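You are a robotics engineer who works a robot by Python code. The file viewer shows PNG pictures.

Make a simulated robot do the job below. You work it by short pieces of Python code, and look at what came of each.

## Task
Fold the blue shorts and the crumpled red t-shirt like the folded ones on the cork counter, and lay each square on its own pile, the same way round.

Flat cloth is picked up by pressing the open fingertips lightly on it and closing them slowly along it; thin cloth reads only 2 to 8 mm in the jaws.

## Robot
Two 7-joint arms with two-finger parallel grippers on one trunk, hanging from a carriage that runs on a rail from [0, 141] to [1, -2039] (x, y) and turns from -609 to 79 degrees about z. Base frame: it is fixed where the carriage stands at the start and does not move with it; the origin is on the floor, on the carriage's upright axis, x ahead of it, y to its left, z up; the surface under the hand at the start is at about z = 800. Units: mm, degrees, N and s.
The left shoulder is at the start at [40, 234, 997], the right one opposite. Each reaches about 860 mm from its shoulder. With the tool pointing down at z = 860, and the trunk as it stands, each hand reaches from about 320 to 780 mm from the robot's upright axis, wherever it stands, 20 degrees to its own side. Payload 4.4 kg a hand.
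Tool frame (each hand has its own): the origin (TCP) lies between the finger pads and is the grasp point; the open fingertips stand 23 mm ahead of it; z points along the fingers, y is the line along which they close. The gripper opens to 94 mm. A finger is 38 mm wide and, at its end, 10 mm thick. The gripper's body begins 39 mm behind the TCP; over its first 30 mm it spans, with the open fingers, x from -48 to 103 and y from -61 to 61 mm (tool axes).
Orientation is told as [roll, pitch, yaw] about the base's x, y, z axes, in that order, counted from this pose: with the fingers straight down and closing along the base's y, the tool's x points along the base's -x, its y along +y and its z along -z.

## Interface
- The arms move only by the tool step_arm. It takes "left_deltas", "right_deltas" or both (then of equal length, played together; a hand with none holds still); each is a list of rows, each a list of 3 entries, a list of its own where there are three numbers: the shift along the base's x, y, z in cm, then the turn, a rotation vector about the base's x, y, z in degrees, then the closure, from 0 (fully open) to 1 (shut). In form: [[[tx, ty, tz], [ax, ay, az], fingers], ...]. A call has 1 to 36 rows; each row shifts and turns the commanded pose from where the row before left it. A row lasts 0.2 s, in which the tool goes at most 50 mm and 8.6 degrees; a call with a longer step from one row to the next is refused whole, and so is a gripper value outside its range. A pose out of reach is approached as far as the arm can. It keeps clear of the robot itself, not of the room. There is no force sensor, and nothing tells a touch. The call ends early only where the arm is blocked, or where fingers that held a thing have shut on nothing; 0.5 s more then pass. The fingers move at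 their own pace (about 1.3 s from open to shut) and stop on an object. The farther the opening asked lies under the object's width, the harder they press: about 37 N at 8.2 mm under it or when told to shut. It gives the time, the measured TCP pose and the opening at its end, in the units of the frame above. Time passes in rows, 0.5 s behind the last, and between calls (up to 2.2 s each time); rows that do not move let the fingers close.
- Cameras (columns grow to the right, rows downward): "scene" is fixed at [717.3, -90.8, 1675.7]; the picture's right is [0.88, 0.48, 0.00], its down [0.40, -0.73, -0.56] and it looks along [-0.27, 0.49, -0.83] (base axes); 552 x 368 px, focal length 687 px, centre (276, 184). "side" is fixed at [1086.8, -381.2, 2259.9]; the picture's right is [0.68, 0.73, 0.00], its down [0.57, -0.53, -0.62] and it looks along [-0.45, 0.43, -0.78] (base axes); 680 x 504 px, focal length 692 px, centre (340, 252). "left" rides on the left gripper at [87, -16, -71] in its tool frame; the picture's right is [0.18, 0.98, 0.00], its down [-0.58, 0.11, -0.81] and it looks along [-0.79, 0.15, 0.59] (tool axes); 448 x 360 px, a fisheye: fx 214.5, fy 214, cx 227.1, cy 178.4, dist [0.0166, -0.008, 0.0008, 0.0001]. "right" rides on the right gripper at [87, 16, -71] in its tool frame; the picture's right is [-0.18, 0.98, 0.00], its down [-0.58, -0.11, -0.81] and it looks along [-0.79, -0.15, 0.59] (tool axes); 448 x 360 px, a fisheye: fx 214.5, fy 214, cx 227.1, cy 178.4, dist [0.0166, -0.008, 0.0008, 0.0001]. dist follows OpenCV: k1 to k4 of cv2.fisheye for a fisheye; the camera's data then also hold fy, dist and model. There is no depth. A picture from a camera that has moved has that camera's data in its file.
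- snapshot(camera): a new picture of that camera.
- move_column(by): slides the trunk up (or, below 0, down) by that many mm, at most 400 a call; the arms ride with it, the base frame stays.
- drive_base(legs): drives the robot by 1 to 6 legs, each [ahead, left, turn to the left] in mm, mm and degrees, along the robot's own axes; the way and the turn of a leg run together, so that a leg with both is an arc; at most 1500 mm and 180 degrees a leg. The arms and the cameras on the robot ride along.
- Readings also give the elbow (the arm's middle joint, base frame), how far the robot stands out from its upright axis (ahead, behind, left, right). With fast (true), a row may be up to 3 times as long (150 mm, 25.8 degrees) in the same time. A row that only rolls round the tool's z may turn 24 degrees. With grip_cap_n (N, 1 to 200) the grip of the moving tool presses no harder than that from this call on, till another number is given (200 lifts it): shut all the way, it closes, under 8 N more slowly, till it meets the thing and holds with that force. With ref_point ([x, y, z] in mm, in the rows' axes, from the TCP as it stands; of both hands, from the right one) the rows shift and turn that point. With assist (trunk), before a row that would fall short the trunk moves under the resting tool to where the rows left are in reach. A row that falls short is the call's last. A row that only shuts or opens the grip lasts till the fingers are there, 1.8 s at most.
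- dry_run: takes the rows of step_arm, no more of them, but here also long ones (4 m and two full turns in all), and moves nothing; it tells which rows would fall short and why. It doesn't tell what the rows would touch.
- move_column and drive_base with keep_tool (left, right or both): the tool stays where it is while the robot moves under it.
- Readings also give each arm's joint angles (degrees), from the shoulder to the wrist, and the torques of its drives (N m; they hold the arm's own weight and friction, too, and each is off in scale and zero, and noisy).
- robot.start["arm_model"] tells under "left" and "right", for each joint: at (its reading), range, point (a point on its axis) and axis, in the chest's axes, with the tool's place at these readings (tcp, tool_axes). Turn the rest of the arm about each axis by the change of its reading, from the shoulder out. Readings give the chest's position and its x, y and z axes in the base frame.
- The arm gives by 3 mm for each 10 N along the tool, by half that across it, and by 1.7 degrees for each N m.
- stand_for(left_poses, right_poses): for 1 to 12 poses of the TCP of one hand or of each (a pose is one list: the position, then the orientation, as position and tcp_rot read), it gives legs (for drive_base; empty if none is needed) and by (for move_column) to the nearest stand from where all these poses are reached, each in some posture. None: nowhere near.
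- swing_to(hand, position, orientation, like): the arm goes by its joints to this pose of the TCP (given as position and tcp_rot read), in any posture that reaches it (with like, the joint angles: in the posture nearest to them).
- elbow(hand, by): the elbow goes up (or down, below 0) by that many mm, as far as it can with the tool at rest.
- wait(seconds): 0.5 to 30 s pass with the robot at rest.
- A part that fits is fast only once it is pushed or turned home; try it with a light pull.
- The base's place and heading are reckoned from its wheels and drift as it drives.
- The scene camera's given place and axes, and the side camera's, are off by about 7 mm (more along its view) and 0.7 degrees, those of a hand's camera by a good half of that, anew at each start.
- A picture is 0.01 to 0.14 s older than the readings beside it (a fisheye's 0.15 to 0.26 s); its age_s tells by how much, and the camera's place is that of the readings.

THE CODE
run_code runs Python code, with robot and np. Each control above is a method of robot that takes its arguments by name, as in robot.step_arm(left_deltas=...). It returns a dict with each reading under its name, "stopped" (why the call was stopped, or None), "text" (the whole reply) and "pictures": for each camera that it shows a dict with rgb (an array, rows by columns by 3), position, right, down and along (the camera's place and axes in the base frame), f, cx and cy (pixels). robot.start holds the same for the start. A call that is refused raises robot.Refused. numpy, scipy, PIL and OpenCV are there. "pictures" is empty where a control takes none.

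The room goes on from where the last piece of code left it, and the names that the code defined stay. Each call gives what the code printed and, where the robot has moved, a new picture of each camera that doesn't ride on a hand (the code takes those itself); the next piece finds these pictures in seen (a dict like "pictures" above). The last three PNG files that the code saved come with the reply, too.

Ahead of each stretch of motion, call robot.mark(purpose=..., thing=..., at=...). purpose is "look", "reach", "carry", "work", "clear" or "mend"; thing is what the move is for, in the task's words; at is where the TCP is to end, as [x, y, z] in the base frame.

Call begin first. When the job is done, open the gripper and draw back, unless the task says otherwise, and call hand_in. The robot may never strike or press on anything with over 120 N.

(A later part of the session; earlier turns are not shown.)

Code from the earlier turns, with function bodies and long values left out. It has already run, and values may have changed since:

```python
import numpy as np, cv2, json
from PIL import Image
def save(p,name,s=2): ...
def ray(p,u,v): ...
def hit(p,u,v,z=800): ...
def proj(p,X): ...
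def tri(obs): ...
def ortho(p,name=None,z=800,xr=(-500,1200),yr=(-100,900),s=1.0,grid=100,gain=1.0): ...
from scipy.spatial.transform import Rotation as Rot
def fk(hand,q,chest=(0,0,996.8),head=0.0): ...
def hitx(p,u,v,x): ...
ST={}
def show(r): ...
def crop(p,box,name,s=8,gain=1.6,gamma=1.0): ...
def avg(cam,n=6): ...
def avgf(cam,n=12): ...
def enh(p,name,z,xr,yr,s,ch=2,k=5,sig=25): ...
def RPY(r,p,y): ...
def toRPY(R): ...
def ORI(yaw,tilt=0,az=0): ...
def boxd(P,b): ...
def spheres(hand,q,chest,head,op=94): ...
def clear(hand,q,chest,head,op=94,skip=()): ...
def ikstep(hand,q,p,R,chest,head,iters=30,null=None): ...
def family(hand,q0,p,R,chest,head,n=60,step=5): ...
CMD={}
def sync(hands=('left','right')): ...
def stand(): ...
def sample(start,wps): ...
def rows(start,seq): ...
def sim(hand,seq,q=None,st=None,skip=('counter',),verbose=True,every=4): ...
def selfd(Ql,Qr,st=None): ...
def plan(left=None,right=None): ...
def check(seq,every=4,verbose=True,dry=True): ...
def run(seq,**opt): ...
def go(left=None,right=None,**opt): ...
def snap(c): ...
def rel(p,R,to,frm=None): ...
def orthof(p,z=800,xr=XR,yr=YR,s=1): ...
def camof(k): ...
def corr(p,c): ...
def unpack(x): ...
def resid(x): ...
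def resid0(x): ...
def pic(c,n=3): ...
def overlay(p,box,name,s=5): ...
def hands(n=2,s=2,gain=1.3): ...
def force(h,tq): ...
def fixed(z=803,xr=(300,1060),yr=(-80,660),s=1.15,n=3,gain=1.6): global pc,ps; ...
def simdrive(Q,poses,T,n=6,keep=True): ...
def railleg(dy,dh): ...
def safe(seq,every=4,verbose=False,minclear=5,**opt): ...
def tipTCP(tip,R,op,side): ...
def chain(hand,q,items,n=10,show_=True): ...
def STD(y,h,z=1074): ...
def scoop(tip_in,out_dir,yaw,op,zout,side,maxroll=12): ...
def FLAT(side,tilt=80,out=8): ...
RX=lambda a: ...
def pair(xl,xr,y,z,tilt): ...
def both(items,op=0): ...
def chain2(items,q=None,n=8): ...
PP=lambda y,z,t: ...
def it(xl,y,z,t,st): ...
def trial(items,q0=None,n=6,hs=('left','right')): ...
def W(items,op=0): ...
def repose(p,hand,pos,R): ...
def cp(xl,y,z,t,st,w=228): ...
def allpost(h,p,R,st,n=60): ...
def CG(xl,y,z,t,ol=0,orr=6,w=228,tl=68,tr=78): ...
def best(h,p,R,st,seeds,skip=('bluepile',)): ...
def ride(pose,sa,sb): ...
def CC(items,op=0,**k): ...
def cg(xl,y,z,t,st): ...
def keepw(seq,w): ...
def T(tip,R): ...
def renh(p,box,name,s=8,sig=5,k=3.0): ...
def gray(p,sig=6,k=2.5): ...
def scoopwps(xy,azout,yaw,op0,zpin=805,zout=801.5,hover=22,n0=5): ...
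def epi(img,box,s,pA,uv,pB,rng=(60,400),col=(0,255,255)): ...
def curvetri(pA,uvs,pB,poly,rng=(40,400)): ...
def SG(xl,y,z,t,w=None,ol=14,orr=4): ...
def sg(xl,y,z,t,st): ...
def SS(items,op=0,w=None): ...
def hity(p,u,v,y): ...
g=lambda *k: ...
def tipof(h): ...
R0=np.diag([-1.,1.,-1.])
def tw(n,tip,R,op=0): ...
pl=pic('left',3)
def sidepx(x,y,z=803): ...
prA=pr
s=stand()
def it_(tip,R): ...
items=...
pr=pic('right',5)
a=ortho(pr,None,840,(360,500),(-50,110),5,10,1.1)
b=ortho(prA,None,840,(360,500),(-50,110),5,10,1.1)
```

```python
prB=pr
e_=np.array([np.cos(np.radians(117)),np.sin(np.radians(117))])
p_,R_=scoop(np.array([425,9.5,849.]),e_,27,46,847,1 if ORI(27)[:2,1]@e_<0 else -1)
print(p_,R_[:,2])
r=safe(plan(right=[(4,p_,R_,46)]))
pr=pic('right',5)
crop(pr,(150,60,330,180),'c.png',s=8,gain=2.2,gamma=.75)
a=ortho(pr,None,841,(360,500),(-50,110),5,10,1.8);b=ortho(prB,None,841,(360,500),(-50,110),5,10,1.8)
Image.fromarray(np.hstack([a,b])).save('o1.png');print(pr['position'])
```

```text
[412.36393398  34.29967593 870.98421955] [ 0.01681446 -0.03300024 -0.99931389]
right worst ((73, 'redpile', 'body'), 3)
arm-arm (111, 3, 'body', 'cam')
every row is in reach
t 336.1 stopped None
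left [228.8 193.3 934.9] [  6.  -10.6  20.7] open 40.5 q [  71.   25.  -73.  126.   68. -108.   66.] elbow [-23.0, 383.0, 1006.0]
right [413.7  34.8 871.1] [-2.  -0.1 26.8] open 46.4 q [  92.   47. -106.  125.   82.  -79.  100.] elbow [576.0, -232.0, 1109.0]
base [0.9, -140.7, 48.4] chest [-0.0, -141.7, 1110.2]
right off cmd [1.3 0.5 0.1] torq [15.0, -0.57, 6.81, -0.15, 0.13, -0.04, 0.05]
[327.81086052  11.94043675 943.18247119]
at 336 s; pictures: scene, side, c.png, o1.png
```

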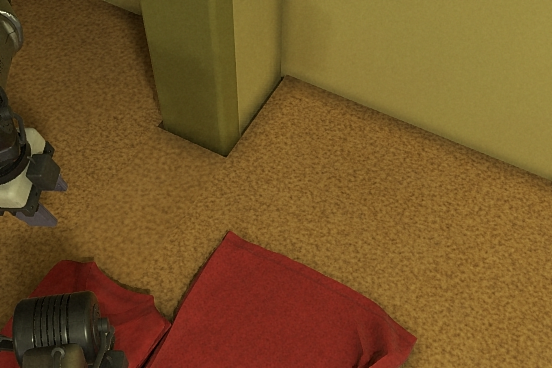

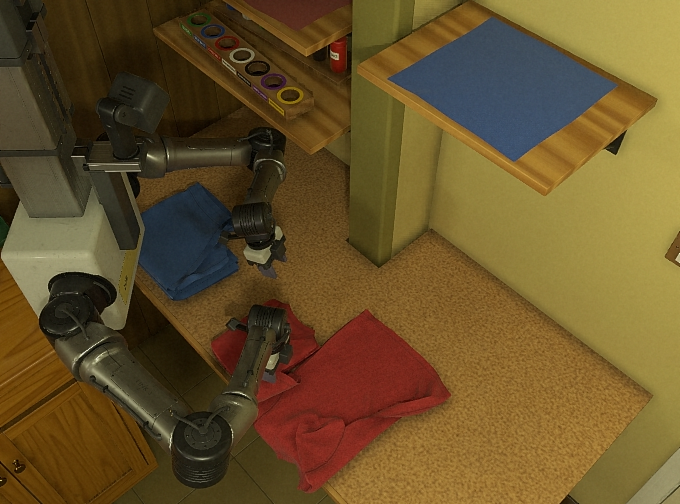

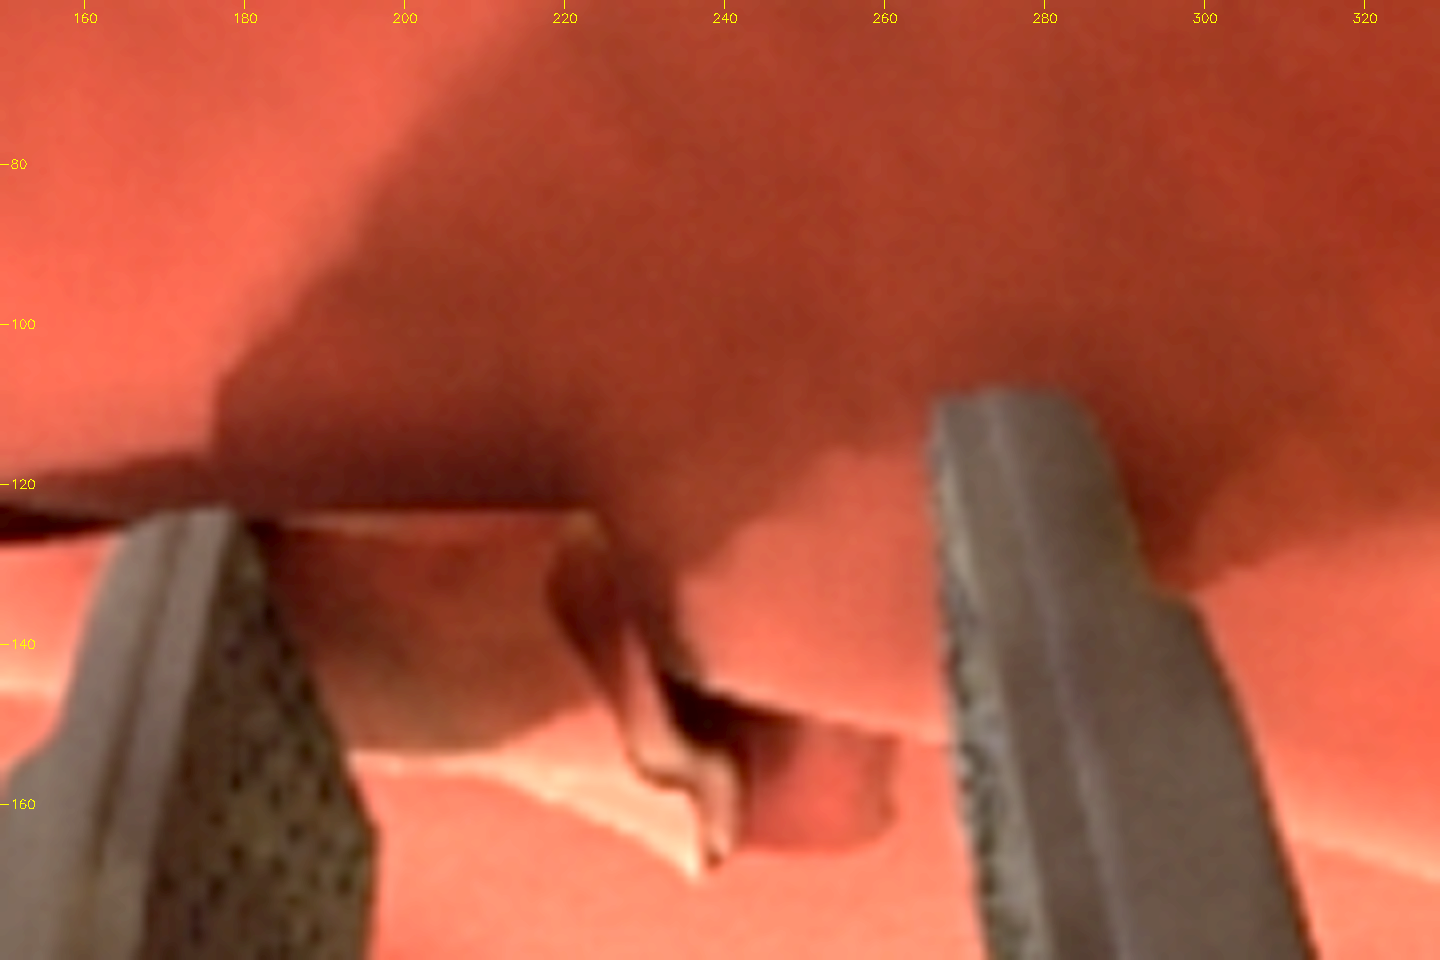

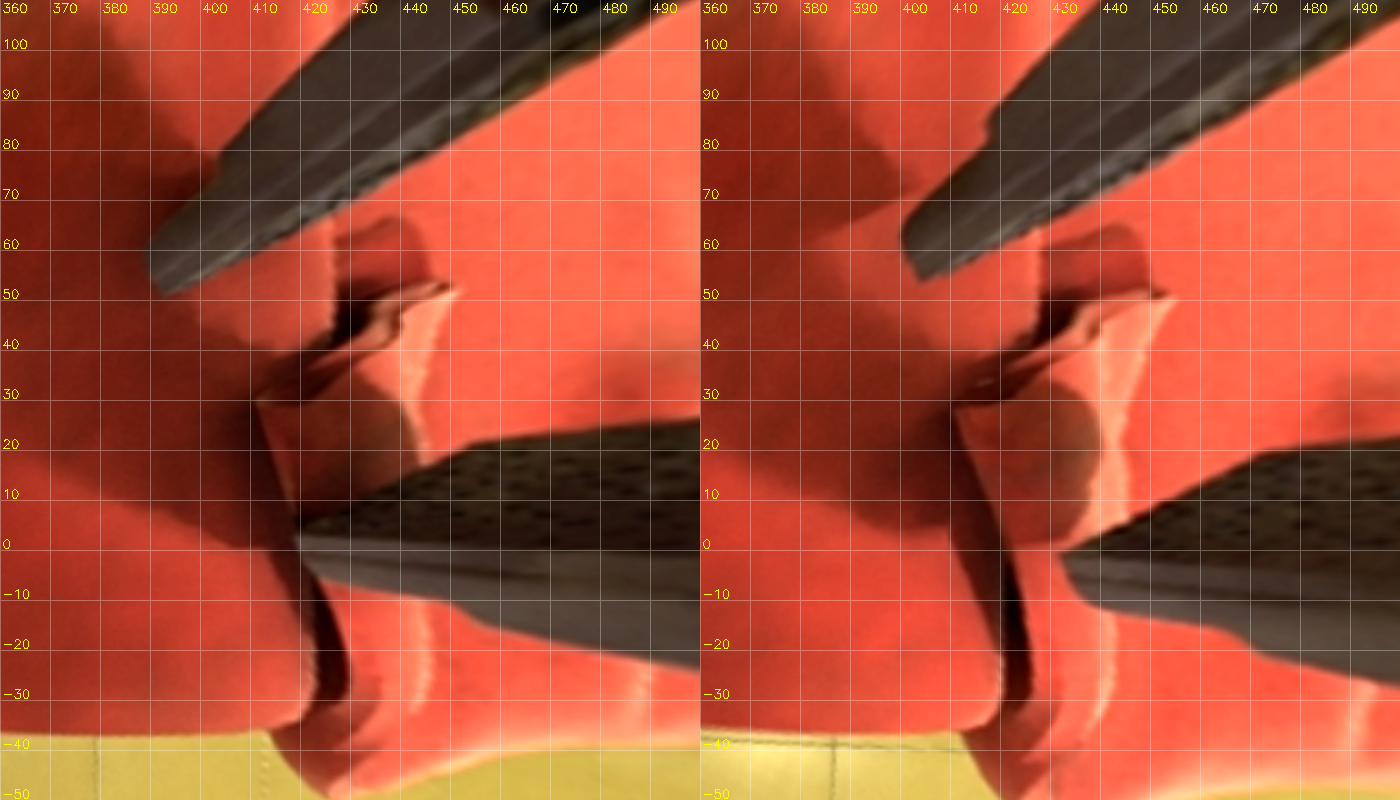

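```python
w=scoopwps((425,9.5),117,27,46,zpin=844,zout=842.2)[1:]
w[0]=(2,)+w[0][1:]
w+=[tw(4,(432,10,872),ORI(33,6,117))]
r=safe(plan(right=w))
pr=pic('right',3);crop(pr,(80,0,380,220),'c.png',s=4,gain=1.6,gamma=.8);
```

```text
right worst ((65, 'redpile', 'body'), 9)
arm-arm (112, 0, 'body', 'cam')
every row is in reach
t 340.7 stopped None
left [228.7 193.5 934.8] [  6.  -10.6  20.7] open 40.5 q [  71.   25.  -73.  126.   68. -108.   66.] elbow [-23.0, 383.0, 1006.0]
right [431.8  12.3 894.7] [-5.8  0.5 33. ] open 2.6 q [  95.   51. -106.  127.   86.  -84.   91.] elbow [577.1, -255.0, 1123.0]
base [0.9, -140.7, 48.4] chest [-0.1, -141.6, 1110.2]
right off cmd [ 0.9  0.2 -0.2] torq [15.39, -0.09, 7.38, -0.19, 0.19, -0.11, 0.03]
at 341 s; pictures: scene, side, c.png
```

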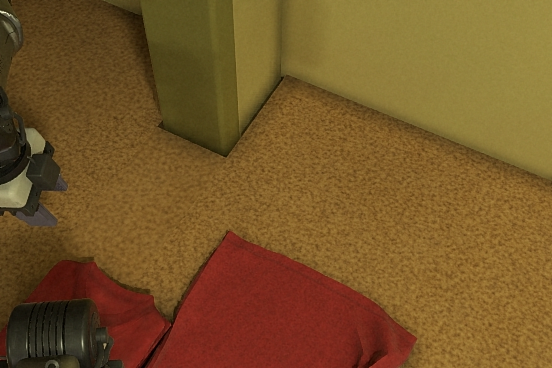

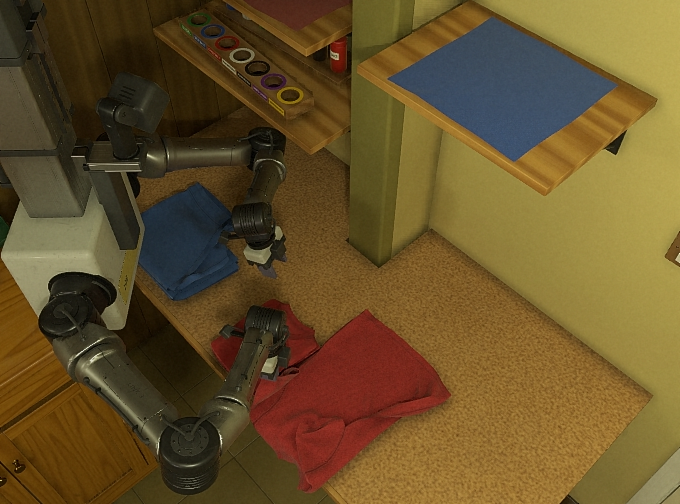

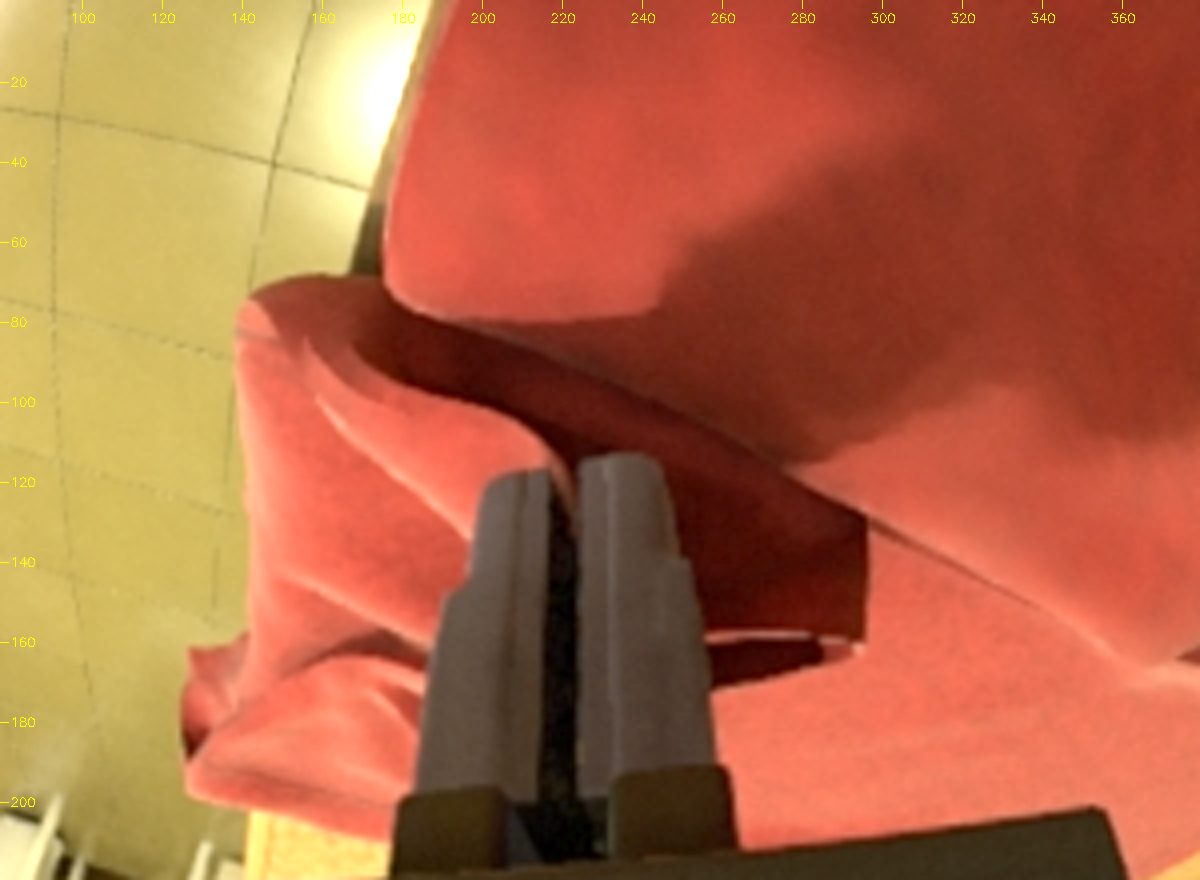

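```python
robot.mark(purpose='work',thing='red t-shirt left sleeve',at=[612,5,865])
w=[tw(3,(452,6,900),ORI(55,4,145)),tw(3,(505,3,917),ORI(78)),tw(3,(560,2,897),ORI(98,10,10)),tw(4,(603,2,845),ORI(110,22,20))]
r=safe(plan(right=w))
pr=pic('right',3);ps=pic('side',3);pl=pic('left',2)
a=ortho(ps,None,808,(380,780),(-120,350),1.8,50,1.5);b=ortho(pr,None,808,(380,780),(-120,350),1.8,50,1.1)
Image.fromarray(np.hstack([a,b])).save('o1.png');crop(pr,(0,0,448,260),'c.png',s=3,gain=1.1);
```

```text
right worst ((102, 'redpile', 'body'), 0)
arm-arm (126, 0, 'body', 'body')
every row is in reach
t 343.9 stopped None
left [228.9 193.3 934.9] [  6.  -10.6  20.6] open 40.5 q [  71.   25.  -73.  126.   68. -108.   66.] elbow [-22.0, 383.0, 1005.0]
right [612.6   5.5 866.9] [ 21.8  -0.2 110. ] open 2.6 q [  89.   54. -103.   85.  109.  -88.  -34.] elbow [577.0, -278.0, 1097.0]
base [0.9, -140.7, 48.4] chest [0.0, -141.8, 1109.0]
right off cmd [1.5 0.6 0.6] torq [17.79, 0.17, 7.75, -1.31, 0.36, -0.31, 0.02]
at 344 s; pictures: scene, side, o1.png, c.png
```

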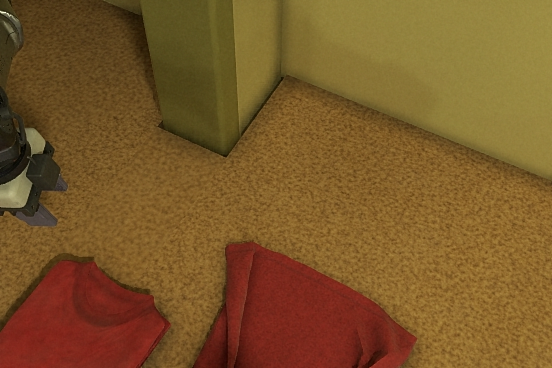

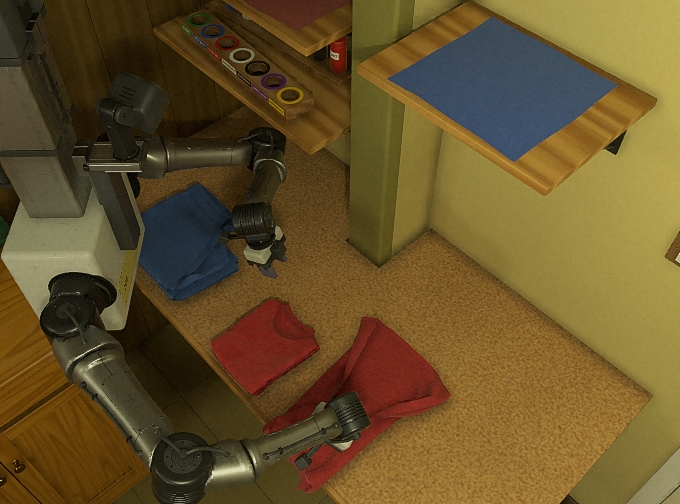

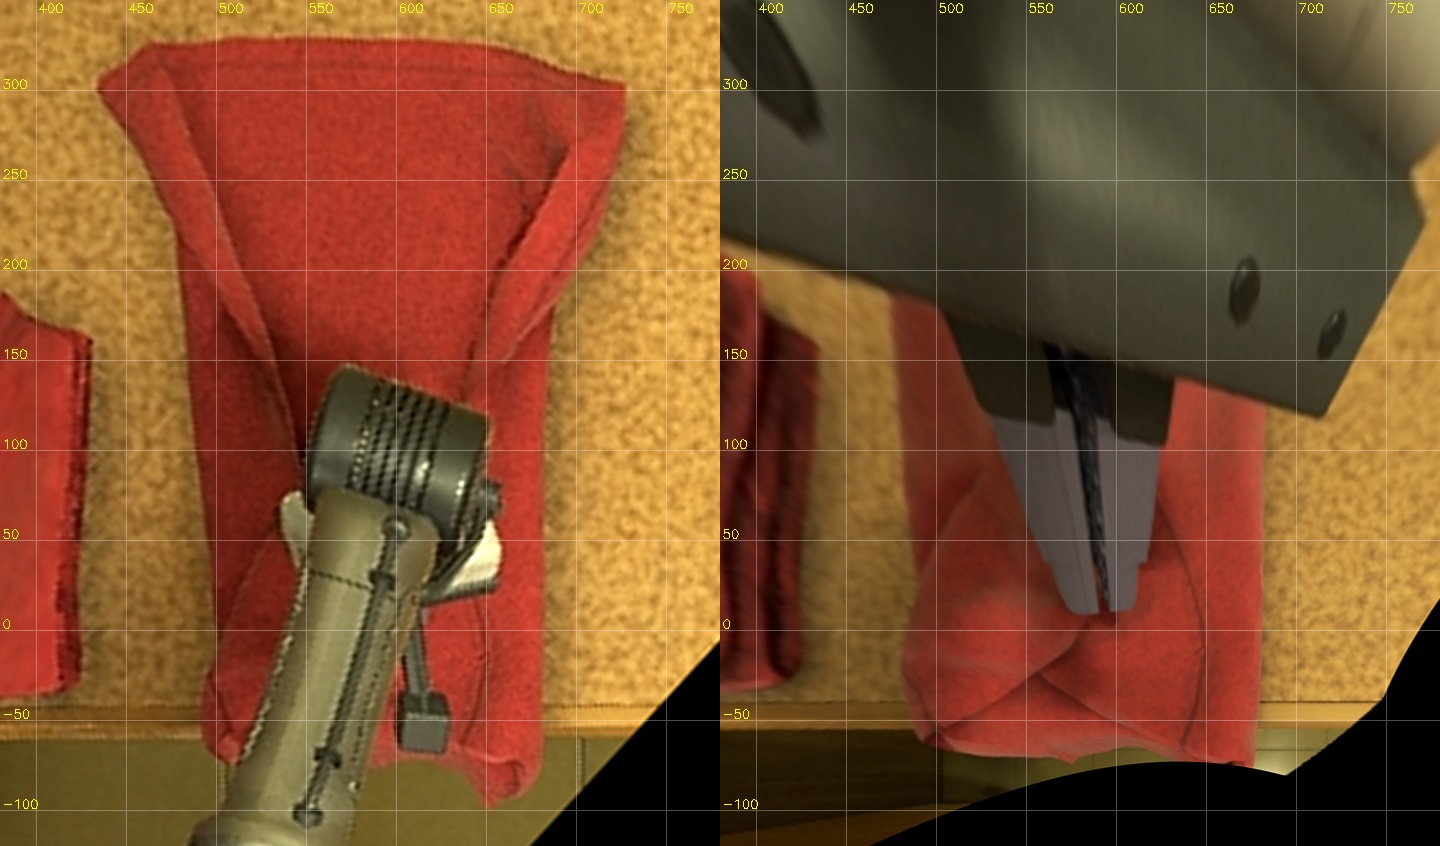

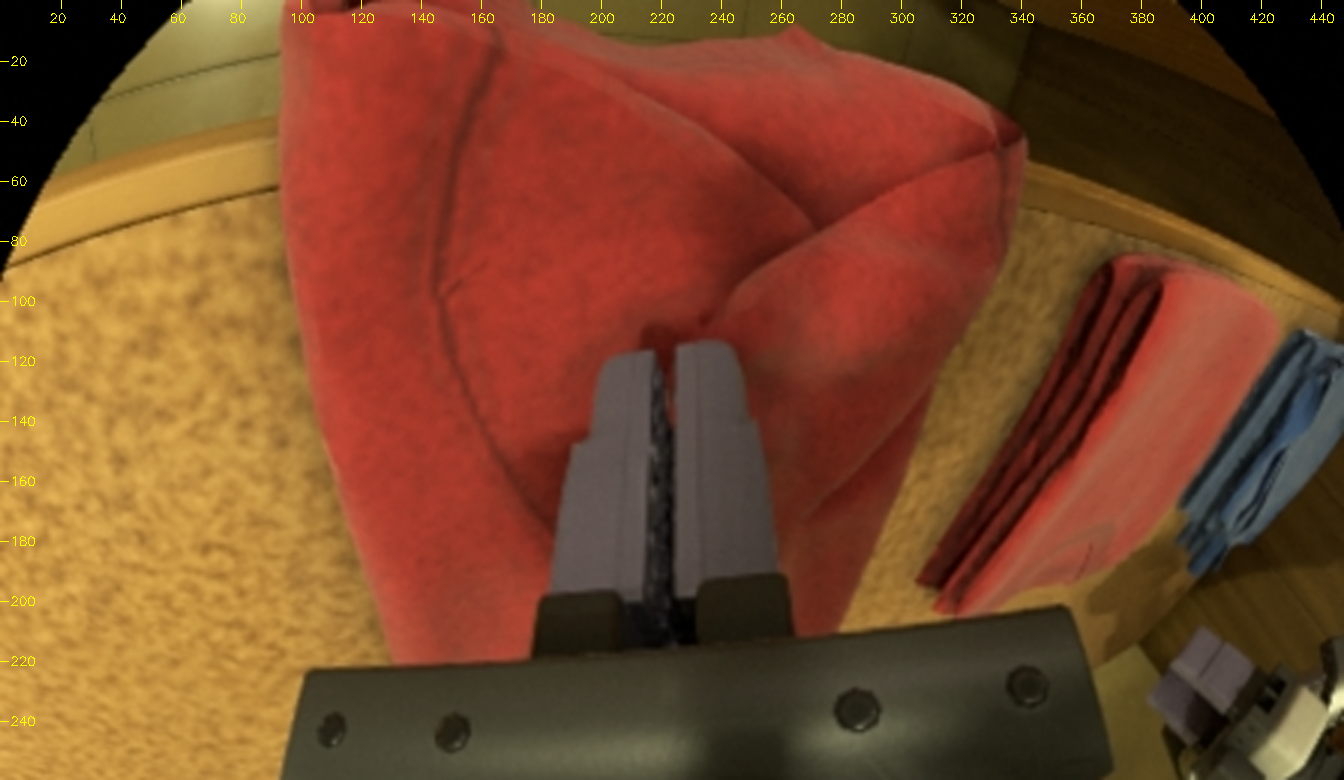

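```python
robot.mark(purpose='work',thing='red t-shirt left sleeve',at=[633,5,848])
r=safe(plan(right=[tw(4,(624,2,828),ORI(110,27,20))]))
pr=pic('right',3);ps=pic('side',3);pl=pic('left',2)
a=ortho(ps,None,815,(380,780),(-120,350),1.8,50,1.5);b=ortho(pr,None,815,(380,780),(-120,350),1.8,50,1.1)
Image.fromarray(np.hstack([a,b])).save('o1.png');crop(pr,(0,0,448,260),'c.png',s=3,gain=1.1);crop(pl,(0,80,240,240),'d.png',s=5,gain=1.3);
```

```text
right worst ((173, 'redpile', 'body'), 0)
arm-arm (203, 3, 'sh', 'sh')
every row is in reach
t 345.3 stopped None
left [228.8 193.5 934.9] [  6.  -10.6  20.7] open 40.5 q [  71.   25.  -73.  126.   68. -108.   66.] elbow [-23.0, 383.0, 1005.0]
right [635.    6.4 848.1] [ 27.    0.3 110.1] open 2.6 q [  86.   51. -103.   74.  112.  -91.  -41.] elbow [576.0, -255.0, 1083.0]
base [0.9, -140.7, 48.4] chest [0.0, -141.6, 1109.0]
right off cmd [ 1.2  0.8 -0.4] torq [18.59, 0.6, 6.96, -0.92, 0.32, -0.26, 0.04]
at 345 s; pictures: scene, side, o1.png, c.png, d.png
```

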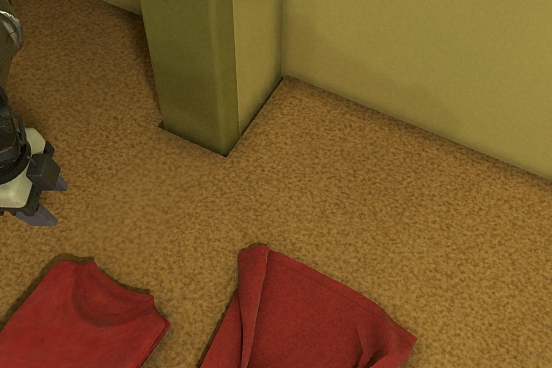

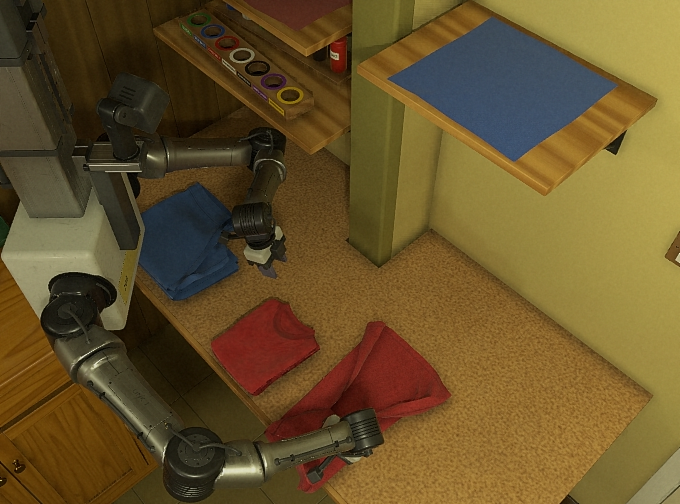

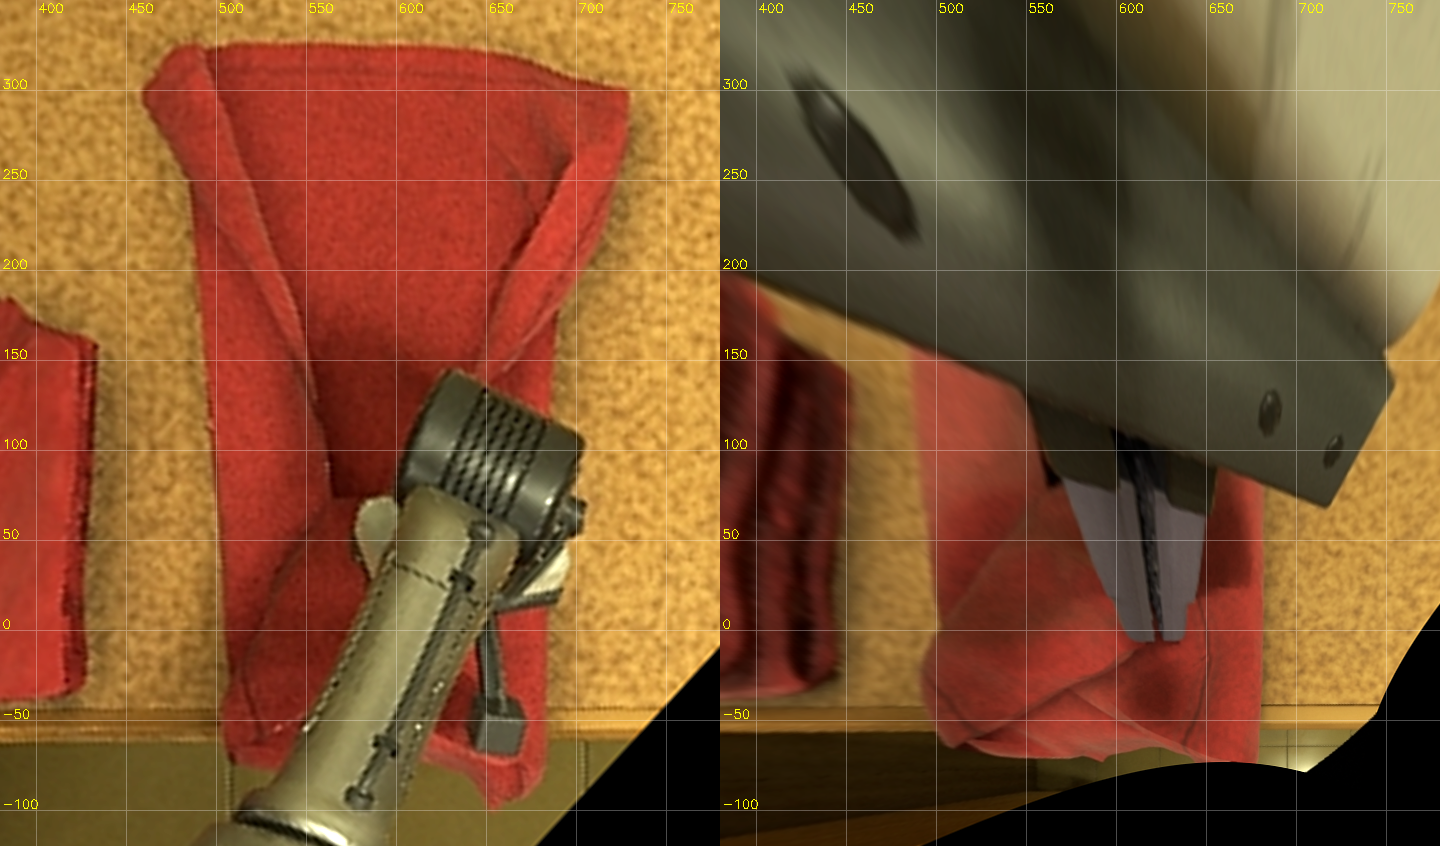

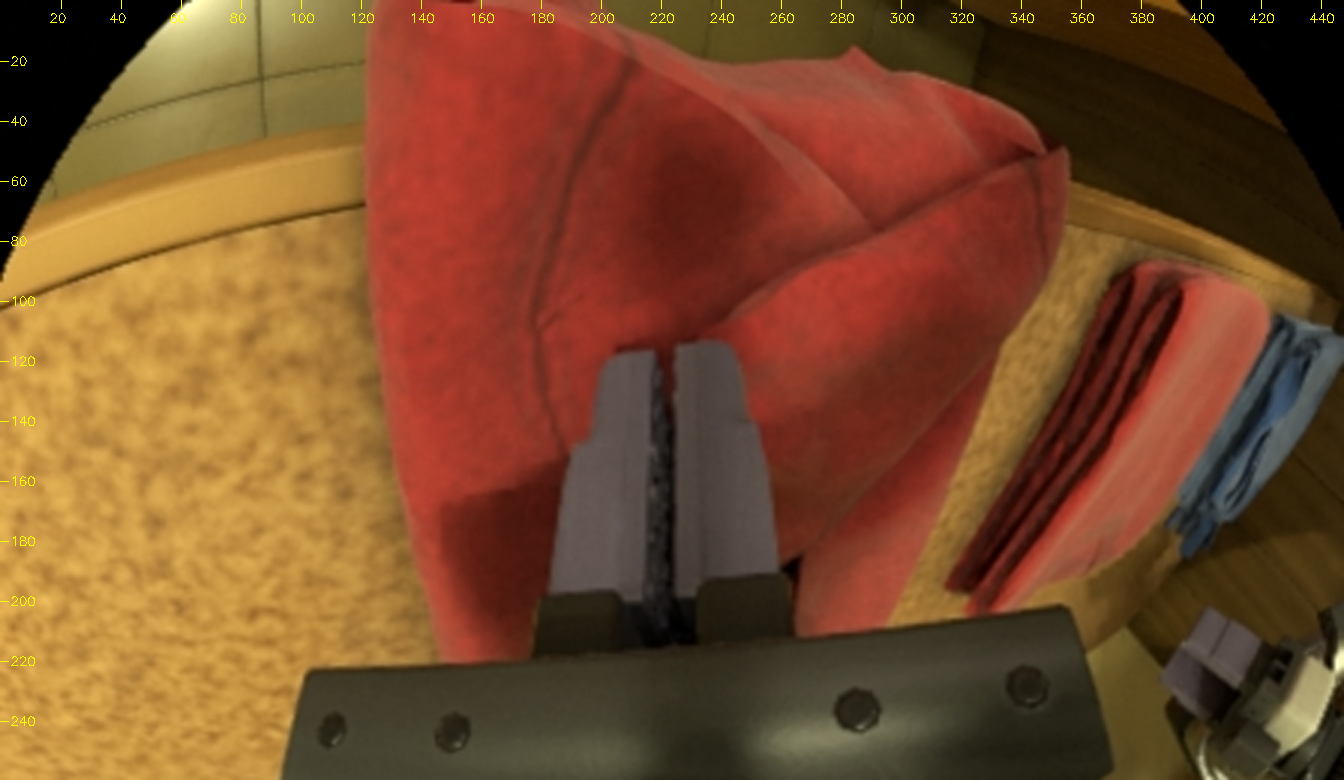

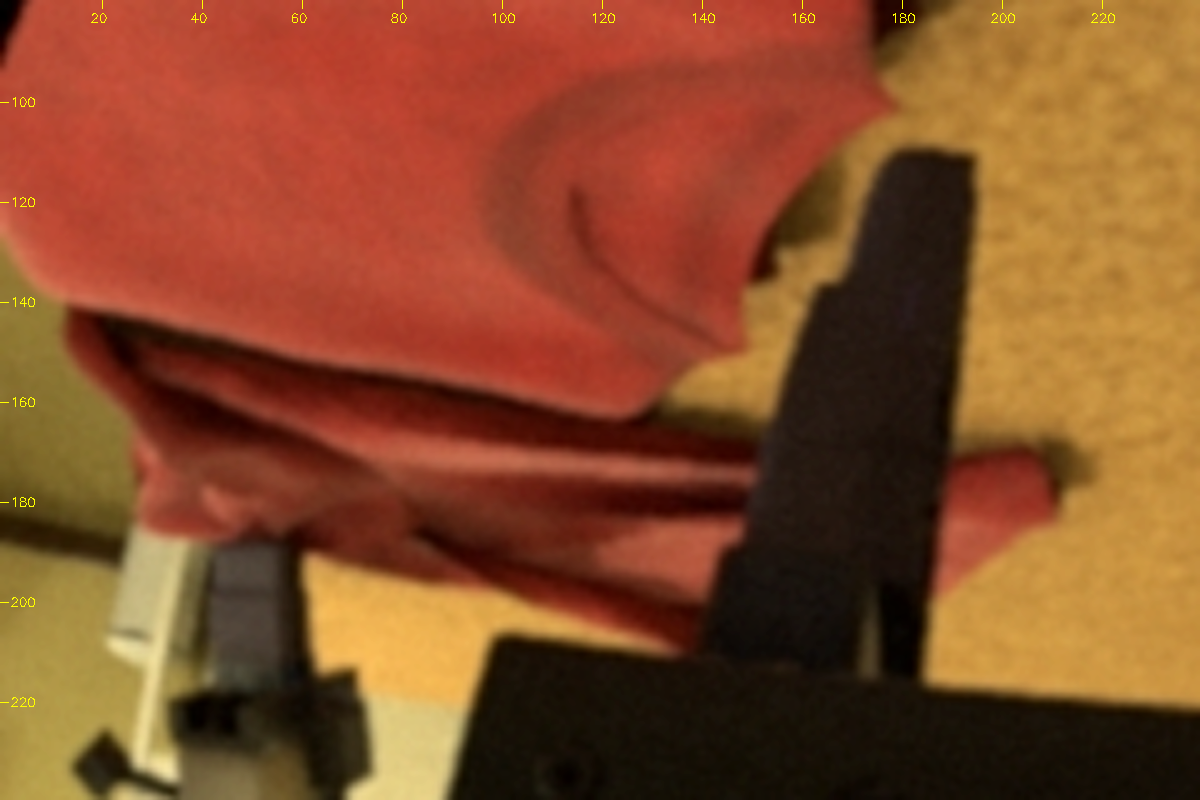

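```python
s=stand()
Sb=(np.array([0,-30.,1109]),58)
pre=(np.array([715,290,895.]),ORI(90))
def ride1(p,R,sa,sb):
    D=Rot.from_euler('z',sb[1]-sa[1],degrees=True).as_matrix();return sb[0]+D@(p-sa[0]),D@R
pa,Ra=ride1(*pre,Sb,s);print(pa,np.degrees(Rot.from_matrix(Ra@R0.T).as_rotvec()))
def it2(tip,R,st): return (T(tip,R),R,st)
items=[(CMD['right'][0],CMD['right'][1],s),it2((660,15,860),ORI(105,15,20),s),(pa,Ra,s),(pre[0],pre[1],Sb),it2((715,290,800),ORI(90,10,0),Sb),it2((670,295,850),ORI(90),Sb),it2((625,300,815),ORI(90,25,180),Sb),it2((470,295,860),ORI(90),Sb),it2((470,295,800),ORI(90,10,180),Sb),it2((550,300,815),ORI(90,25,0),Sb)]
chain('right',ST['right_joint angles'],items)
q=np.array(ST['left_joint angles'],float)
print([clear('left',q,s[0]*(1-t)+Sb[0]*t,s[1]*(1-t)+Sb[1]*t,40)[:2] for t in (0,.5,1)], fk('left',q,*Sb)[0])
```

```text
[758.81961721  52.86796276 895.        ] [ 0.          0.         80.26320713]
  start [  86.   51. -103.   75.  113.  -91.  -41.] 0 0
   [666.  17. 882.] [  91.   52. -103.   76.  105.  -87.  -34.] el [ 577. -262. 1105.] err 0 (190, 'redpile', 'body')
   [759.  53. 895.] [  92.   44. -104.   57.   98.  -80.  -20.] el [ 573. -211. 1110.] err 0 (207, 'cab', 'sh')
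   [715. 290. 895.] [  92.   44. -104.   57.   98.  -80.  -20.] el [ 577.   -2. 1110.] err 0 (201, 'bluepile', 'sh')
   [719. 290. 823.] [  82.   38. -100.   40.  107.  -81.  -33.] el [ 559.   34. 1060.] err 0 (181, 'redpile', 'elbow')
   [670. 295. 873.] [  91.   46. -105.   68.   96.  -77.  -11.] el [ 580.  -11. 1105.] err 0 (188, 'redpile', 'elbow')
   [615. 300. 836.] [  93.   44. -115.   88.   67.  -74.   20.] el [ 576.   -0. 1109.] err 0 (132, 'redpile', 'cam')
   [470. 295. 883.] [  94.   45. -106.  102.   90.  -77.   25.] el [ 577.   -5. 1120.] err 0 (101, 'redpile', 'cam')
   [466. 295. 823.] [  90.   41. -111.  103.   76.  -75.   34.] el [ 569.   19. 1100.] err 0 (40, 'redpile', 'cam')
   [560. 300. 836.] [ 83.  46. -99.  73. 115. -78. -10.] el [ 577.  -12. 1068.] err 0 (46, 'redpile', 'cam')
[[(91, 'shelfL', 'elbow'), (112, 'bluepile', 'elbow')], [(70, 'shelfL', 'wrist'), (111, 'bluepile', 'cam')], [(35, 'shelfL', 'wrist'), (83, 'pillar', 'body')]] [[-115.67819215   89.45089309 1109.        ]
 [-177.50089836  128.08200746 1109.        ]
 [-166.83855856  235.14036744 1076.58222606]
 [-111.0073229   483.09157819 1005.37681746]
 [ -12.99840822  443.1918441  1030.40927366]
 [ 151.62660523  309.34765828 1093.4800186 ]
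 [ 157.39177798  319.45733432 1039.7252306 ]]
at 345 s; pictures: none, as the robot has not moved
```

```python
robot.mark(purpose='clear',thing='red t-shirt left sleeve',at=[759,53,900])
w=[tw(3,(628,3,834),ORI(110,27,20),26),tw(3,(660,14,856),ORI(105,18,20),36),(4,pa+[0,0,5],Ra,50)]
r=safe(plan(right=w))
ps=pic('side',3)
ortho(ps,'o0.png',812,(380,780),(-120,350),2,50,1.5)
q=np.array(ST['left_joint angles'],float);s=stand();print(clear('left',q,np.array([0,-30,s[0][2]]),58,40)[:2])
if r and not r['stopped'] and clear('left',q,np.array([0,-30,s[0][2]]),58,40)[0][0]>25:
    robot.mark(purpose='reach',thing='red t-shirt right hem corner',at=[715,290,900])
    r=show(robot.drive_base(legs=[railleg(-30-s[0][1],58-s[1])]));sync()
    pr=pic('right',4);ps=pic('side',3);pc=pic('scene',3)
    crop(pr,(60,0,400,220),'c.png',s=4,gain=1.1)
    a=ortho(pr,None,810,(560,800),(150,390),3,20,1.1);b=ortho(pc,None,810,(420,780),(150,390),3,20,1.7)
    Image.fromarray(np.hstack([a,b])).save('o1.png')
```

```text
right worst ((188, 'redpile', 'body'), 0)
arm-arm (203, 9, 'sh', 'sh')
every row is in reach
t 347.9 stopped None
left [228.7 193.4 934.9] [  6.  -10.6  20.7] open 40.5 q [  71.   25.  -74.  126.   68. -108.   66.] elbow [-23.0, 383.0, 1007.0]
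right [759.8  53.8 900.7] [ 0.1  0.1 80.1] open 50.2 q [  92.   44. -105.   57.   99.  -80.  -20.] elbow [572.9, -209.0, 1115.0]
base [0.9, -140.7, 48.4] chest [-0.1, -141.8, 1110.5]
right off cmd [1.  0.9 0.7] torq [21.37, 0.02, 5.82, -1.94, -0.03, 0.05, 0.03]
[(35, 'shelfL', 'wrist'), (83, 'pillar', 'body')]
t 349.6 stopped None
left [169.6 336.7 934.7] [  5.9 -10.6  30.4] open 40.5 q [  71.   25.  -74.  126.   68. -108.   66.] elbow [-111.0, 481.0, 1006.0]
right [716.9 288.4 900.4] [ 0.1  0.1 89.9] open 50.2 q [  92.   44. -105.   56.   99.  -80.  -20.] elbow [576.0, -1.0, 1115.0]
base [2.3, -29.6, 58.1] chest [0.5, -32.1, 1110.5]
at 350 s; pictures: scene, side, o0.png, c.png, o1.png
```

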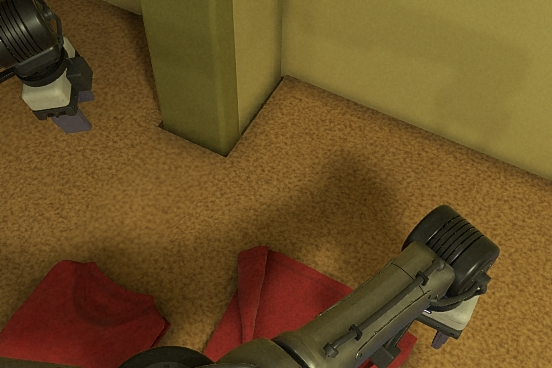

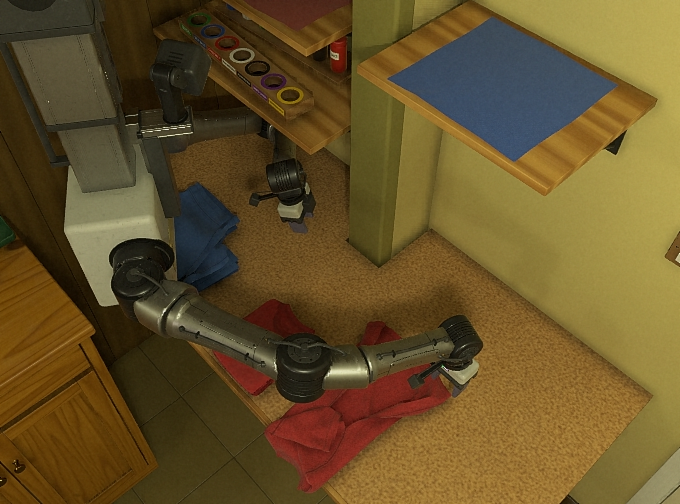

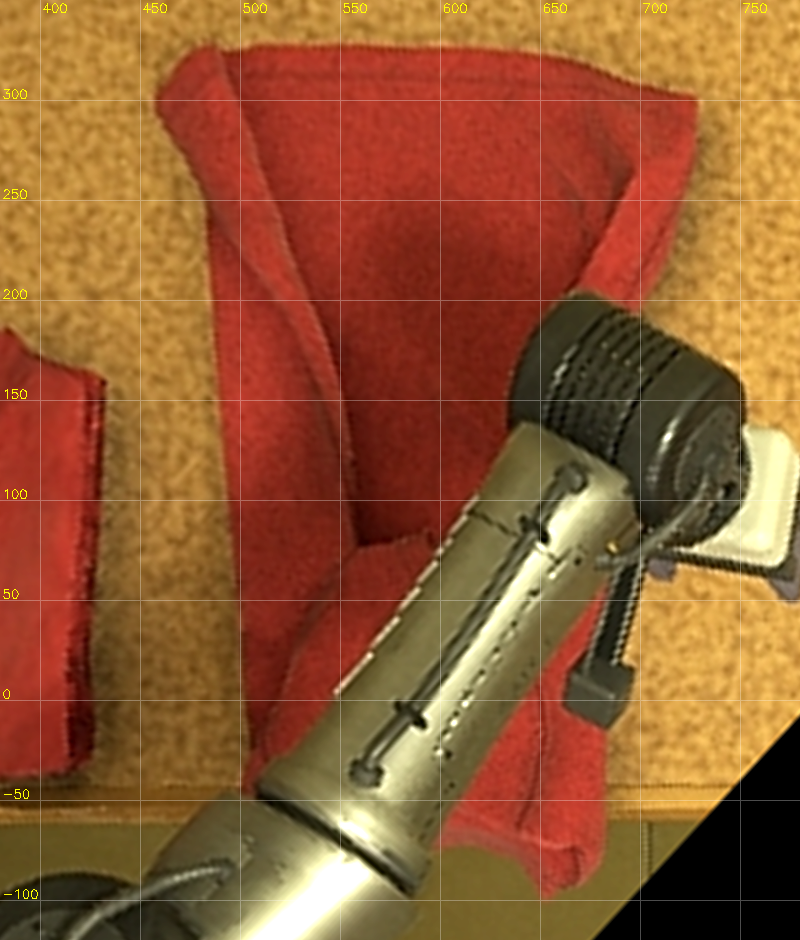

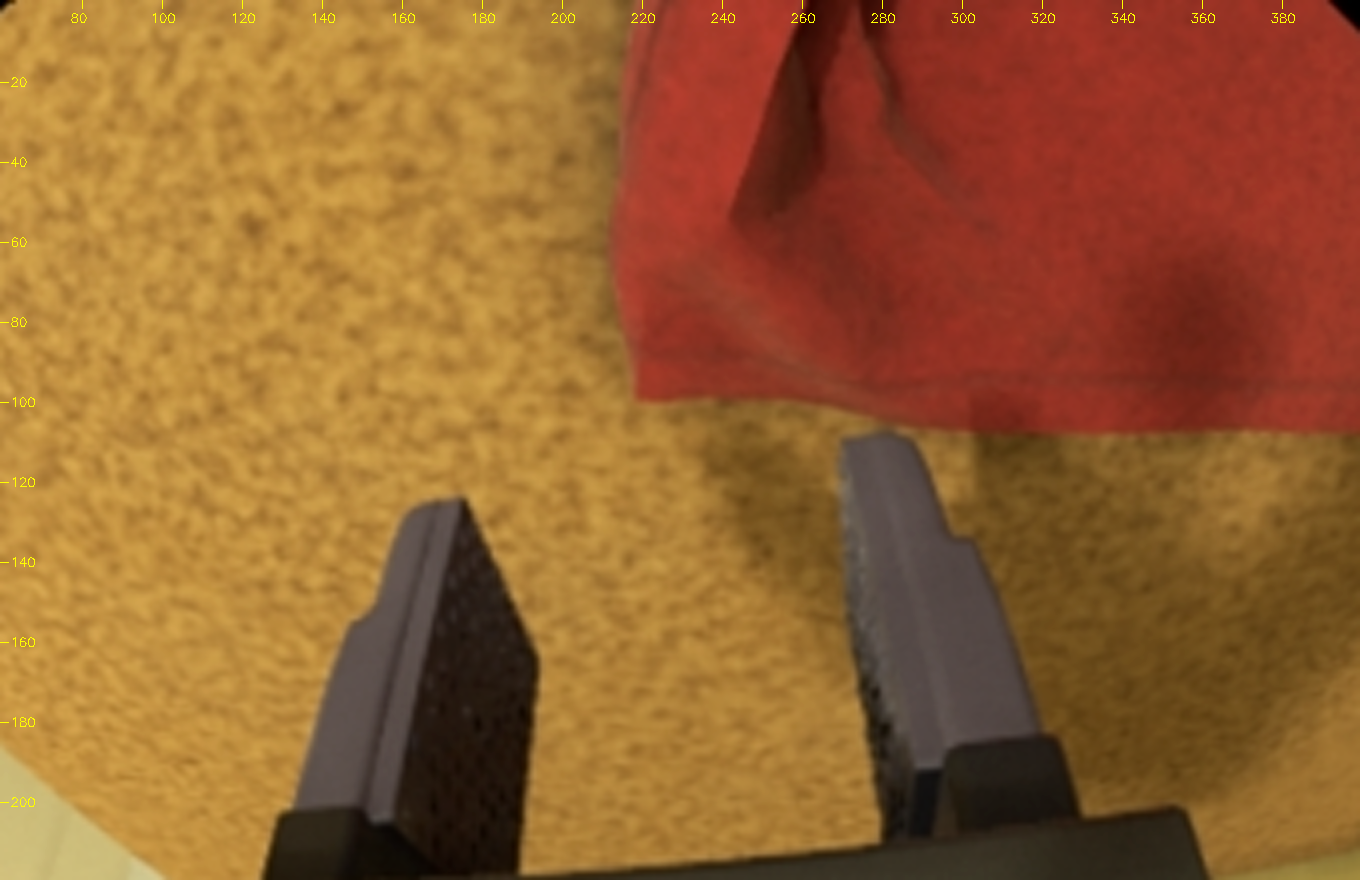

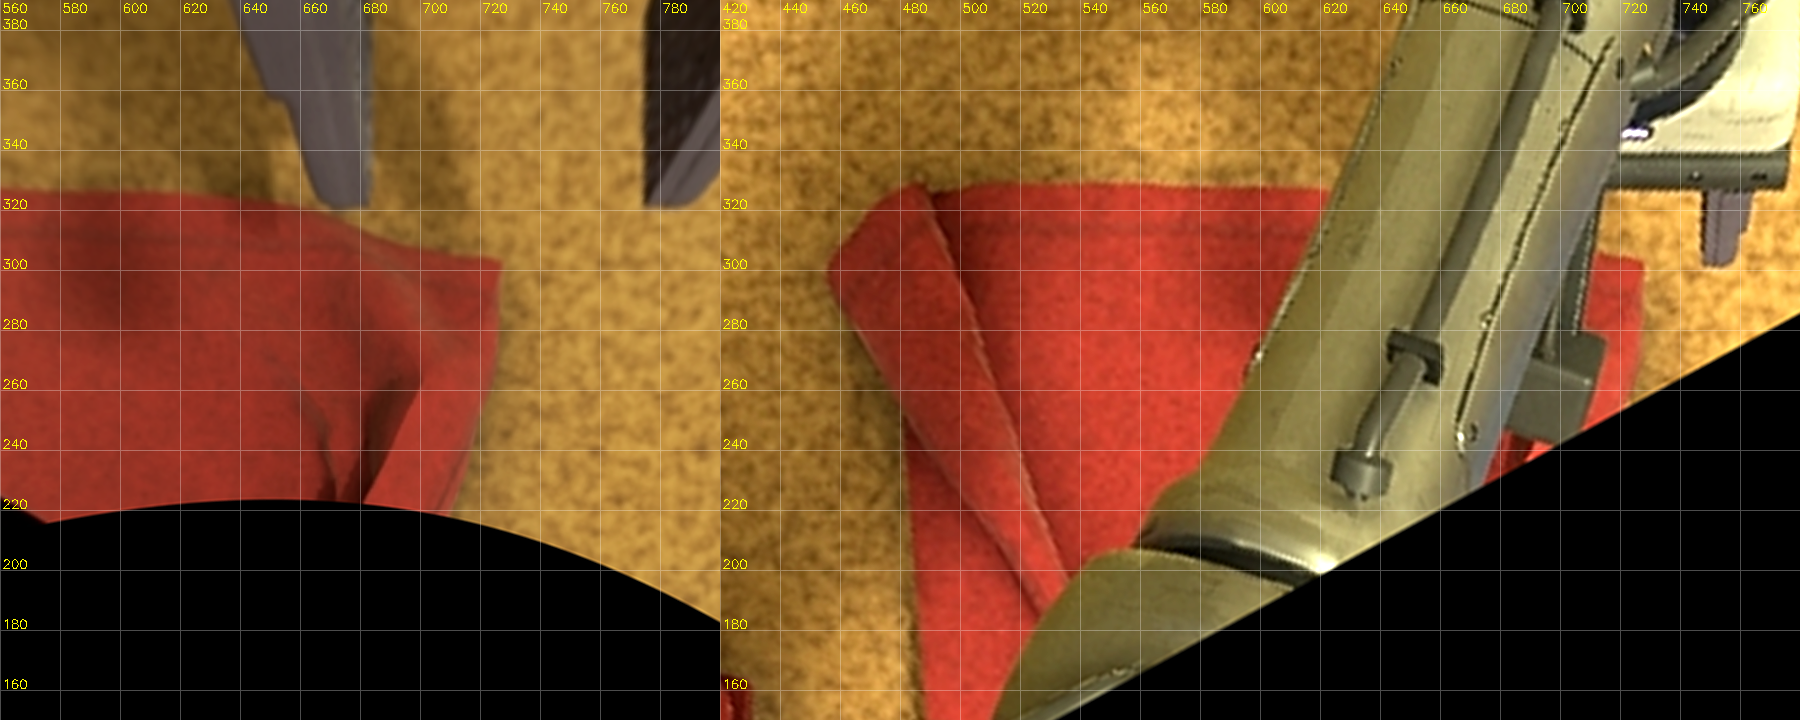

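```python
robot.mark(purpose='reach',thing='red t-shirt right hem corner',at=[712,287,824])
w=scoopwps((700,287),0,90,48,zpin=803,zout=797.3,n0=3)
w+=[tw(3,(692,294,835),ORI(90,6,0))]
r=safe(plan(right=w))
pr=pic('right',2);crop(pr,(100,0,400,220),'c.png',s=4,gain=1.1);
```

```text
right worst ((180, 'redpile', 'elbow'), 12)
arm-arm (203, 19, 'sh', 'sh')
every row is in reach
t 358.8 stopped None
left [169.5 337.3 934.9] [  6.  -10.6  30.4] open 40.5 q [  71.   25.  -74.  126.   68. -108.   66.] elbow [-111.0, 482.0, 1006.0]
right [693.9 294.5 857.5] [ 6.1  0.  89.8] open 3.6 q [  88.   42. -103.   55.  103.  -79.  -21.] elbow [573.0, 7.0, 1090.0]
base [2.3, -29.3, 58.1] chest [0.5, -31.5, 1109.7]
right off cmd [-0.5  0.5 -0.4] torq [21.27, -0.13, 6.07, -2.28, 0.13, -0.12, -0.02]
at 359 s; pictures: scene, side, c.png
```

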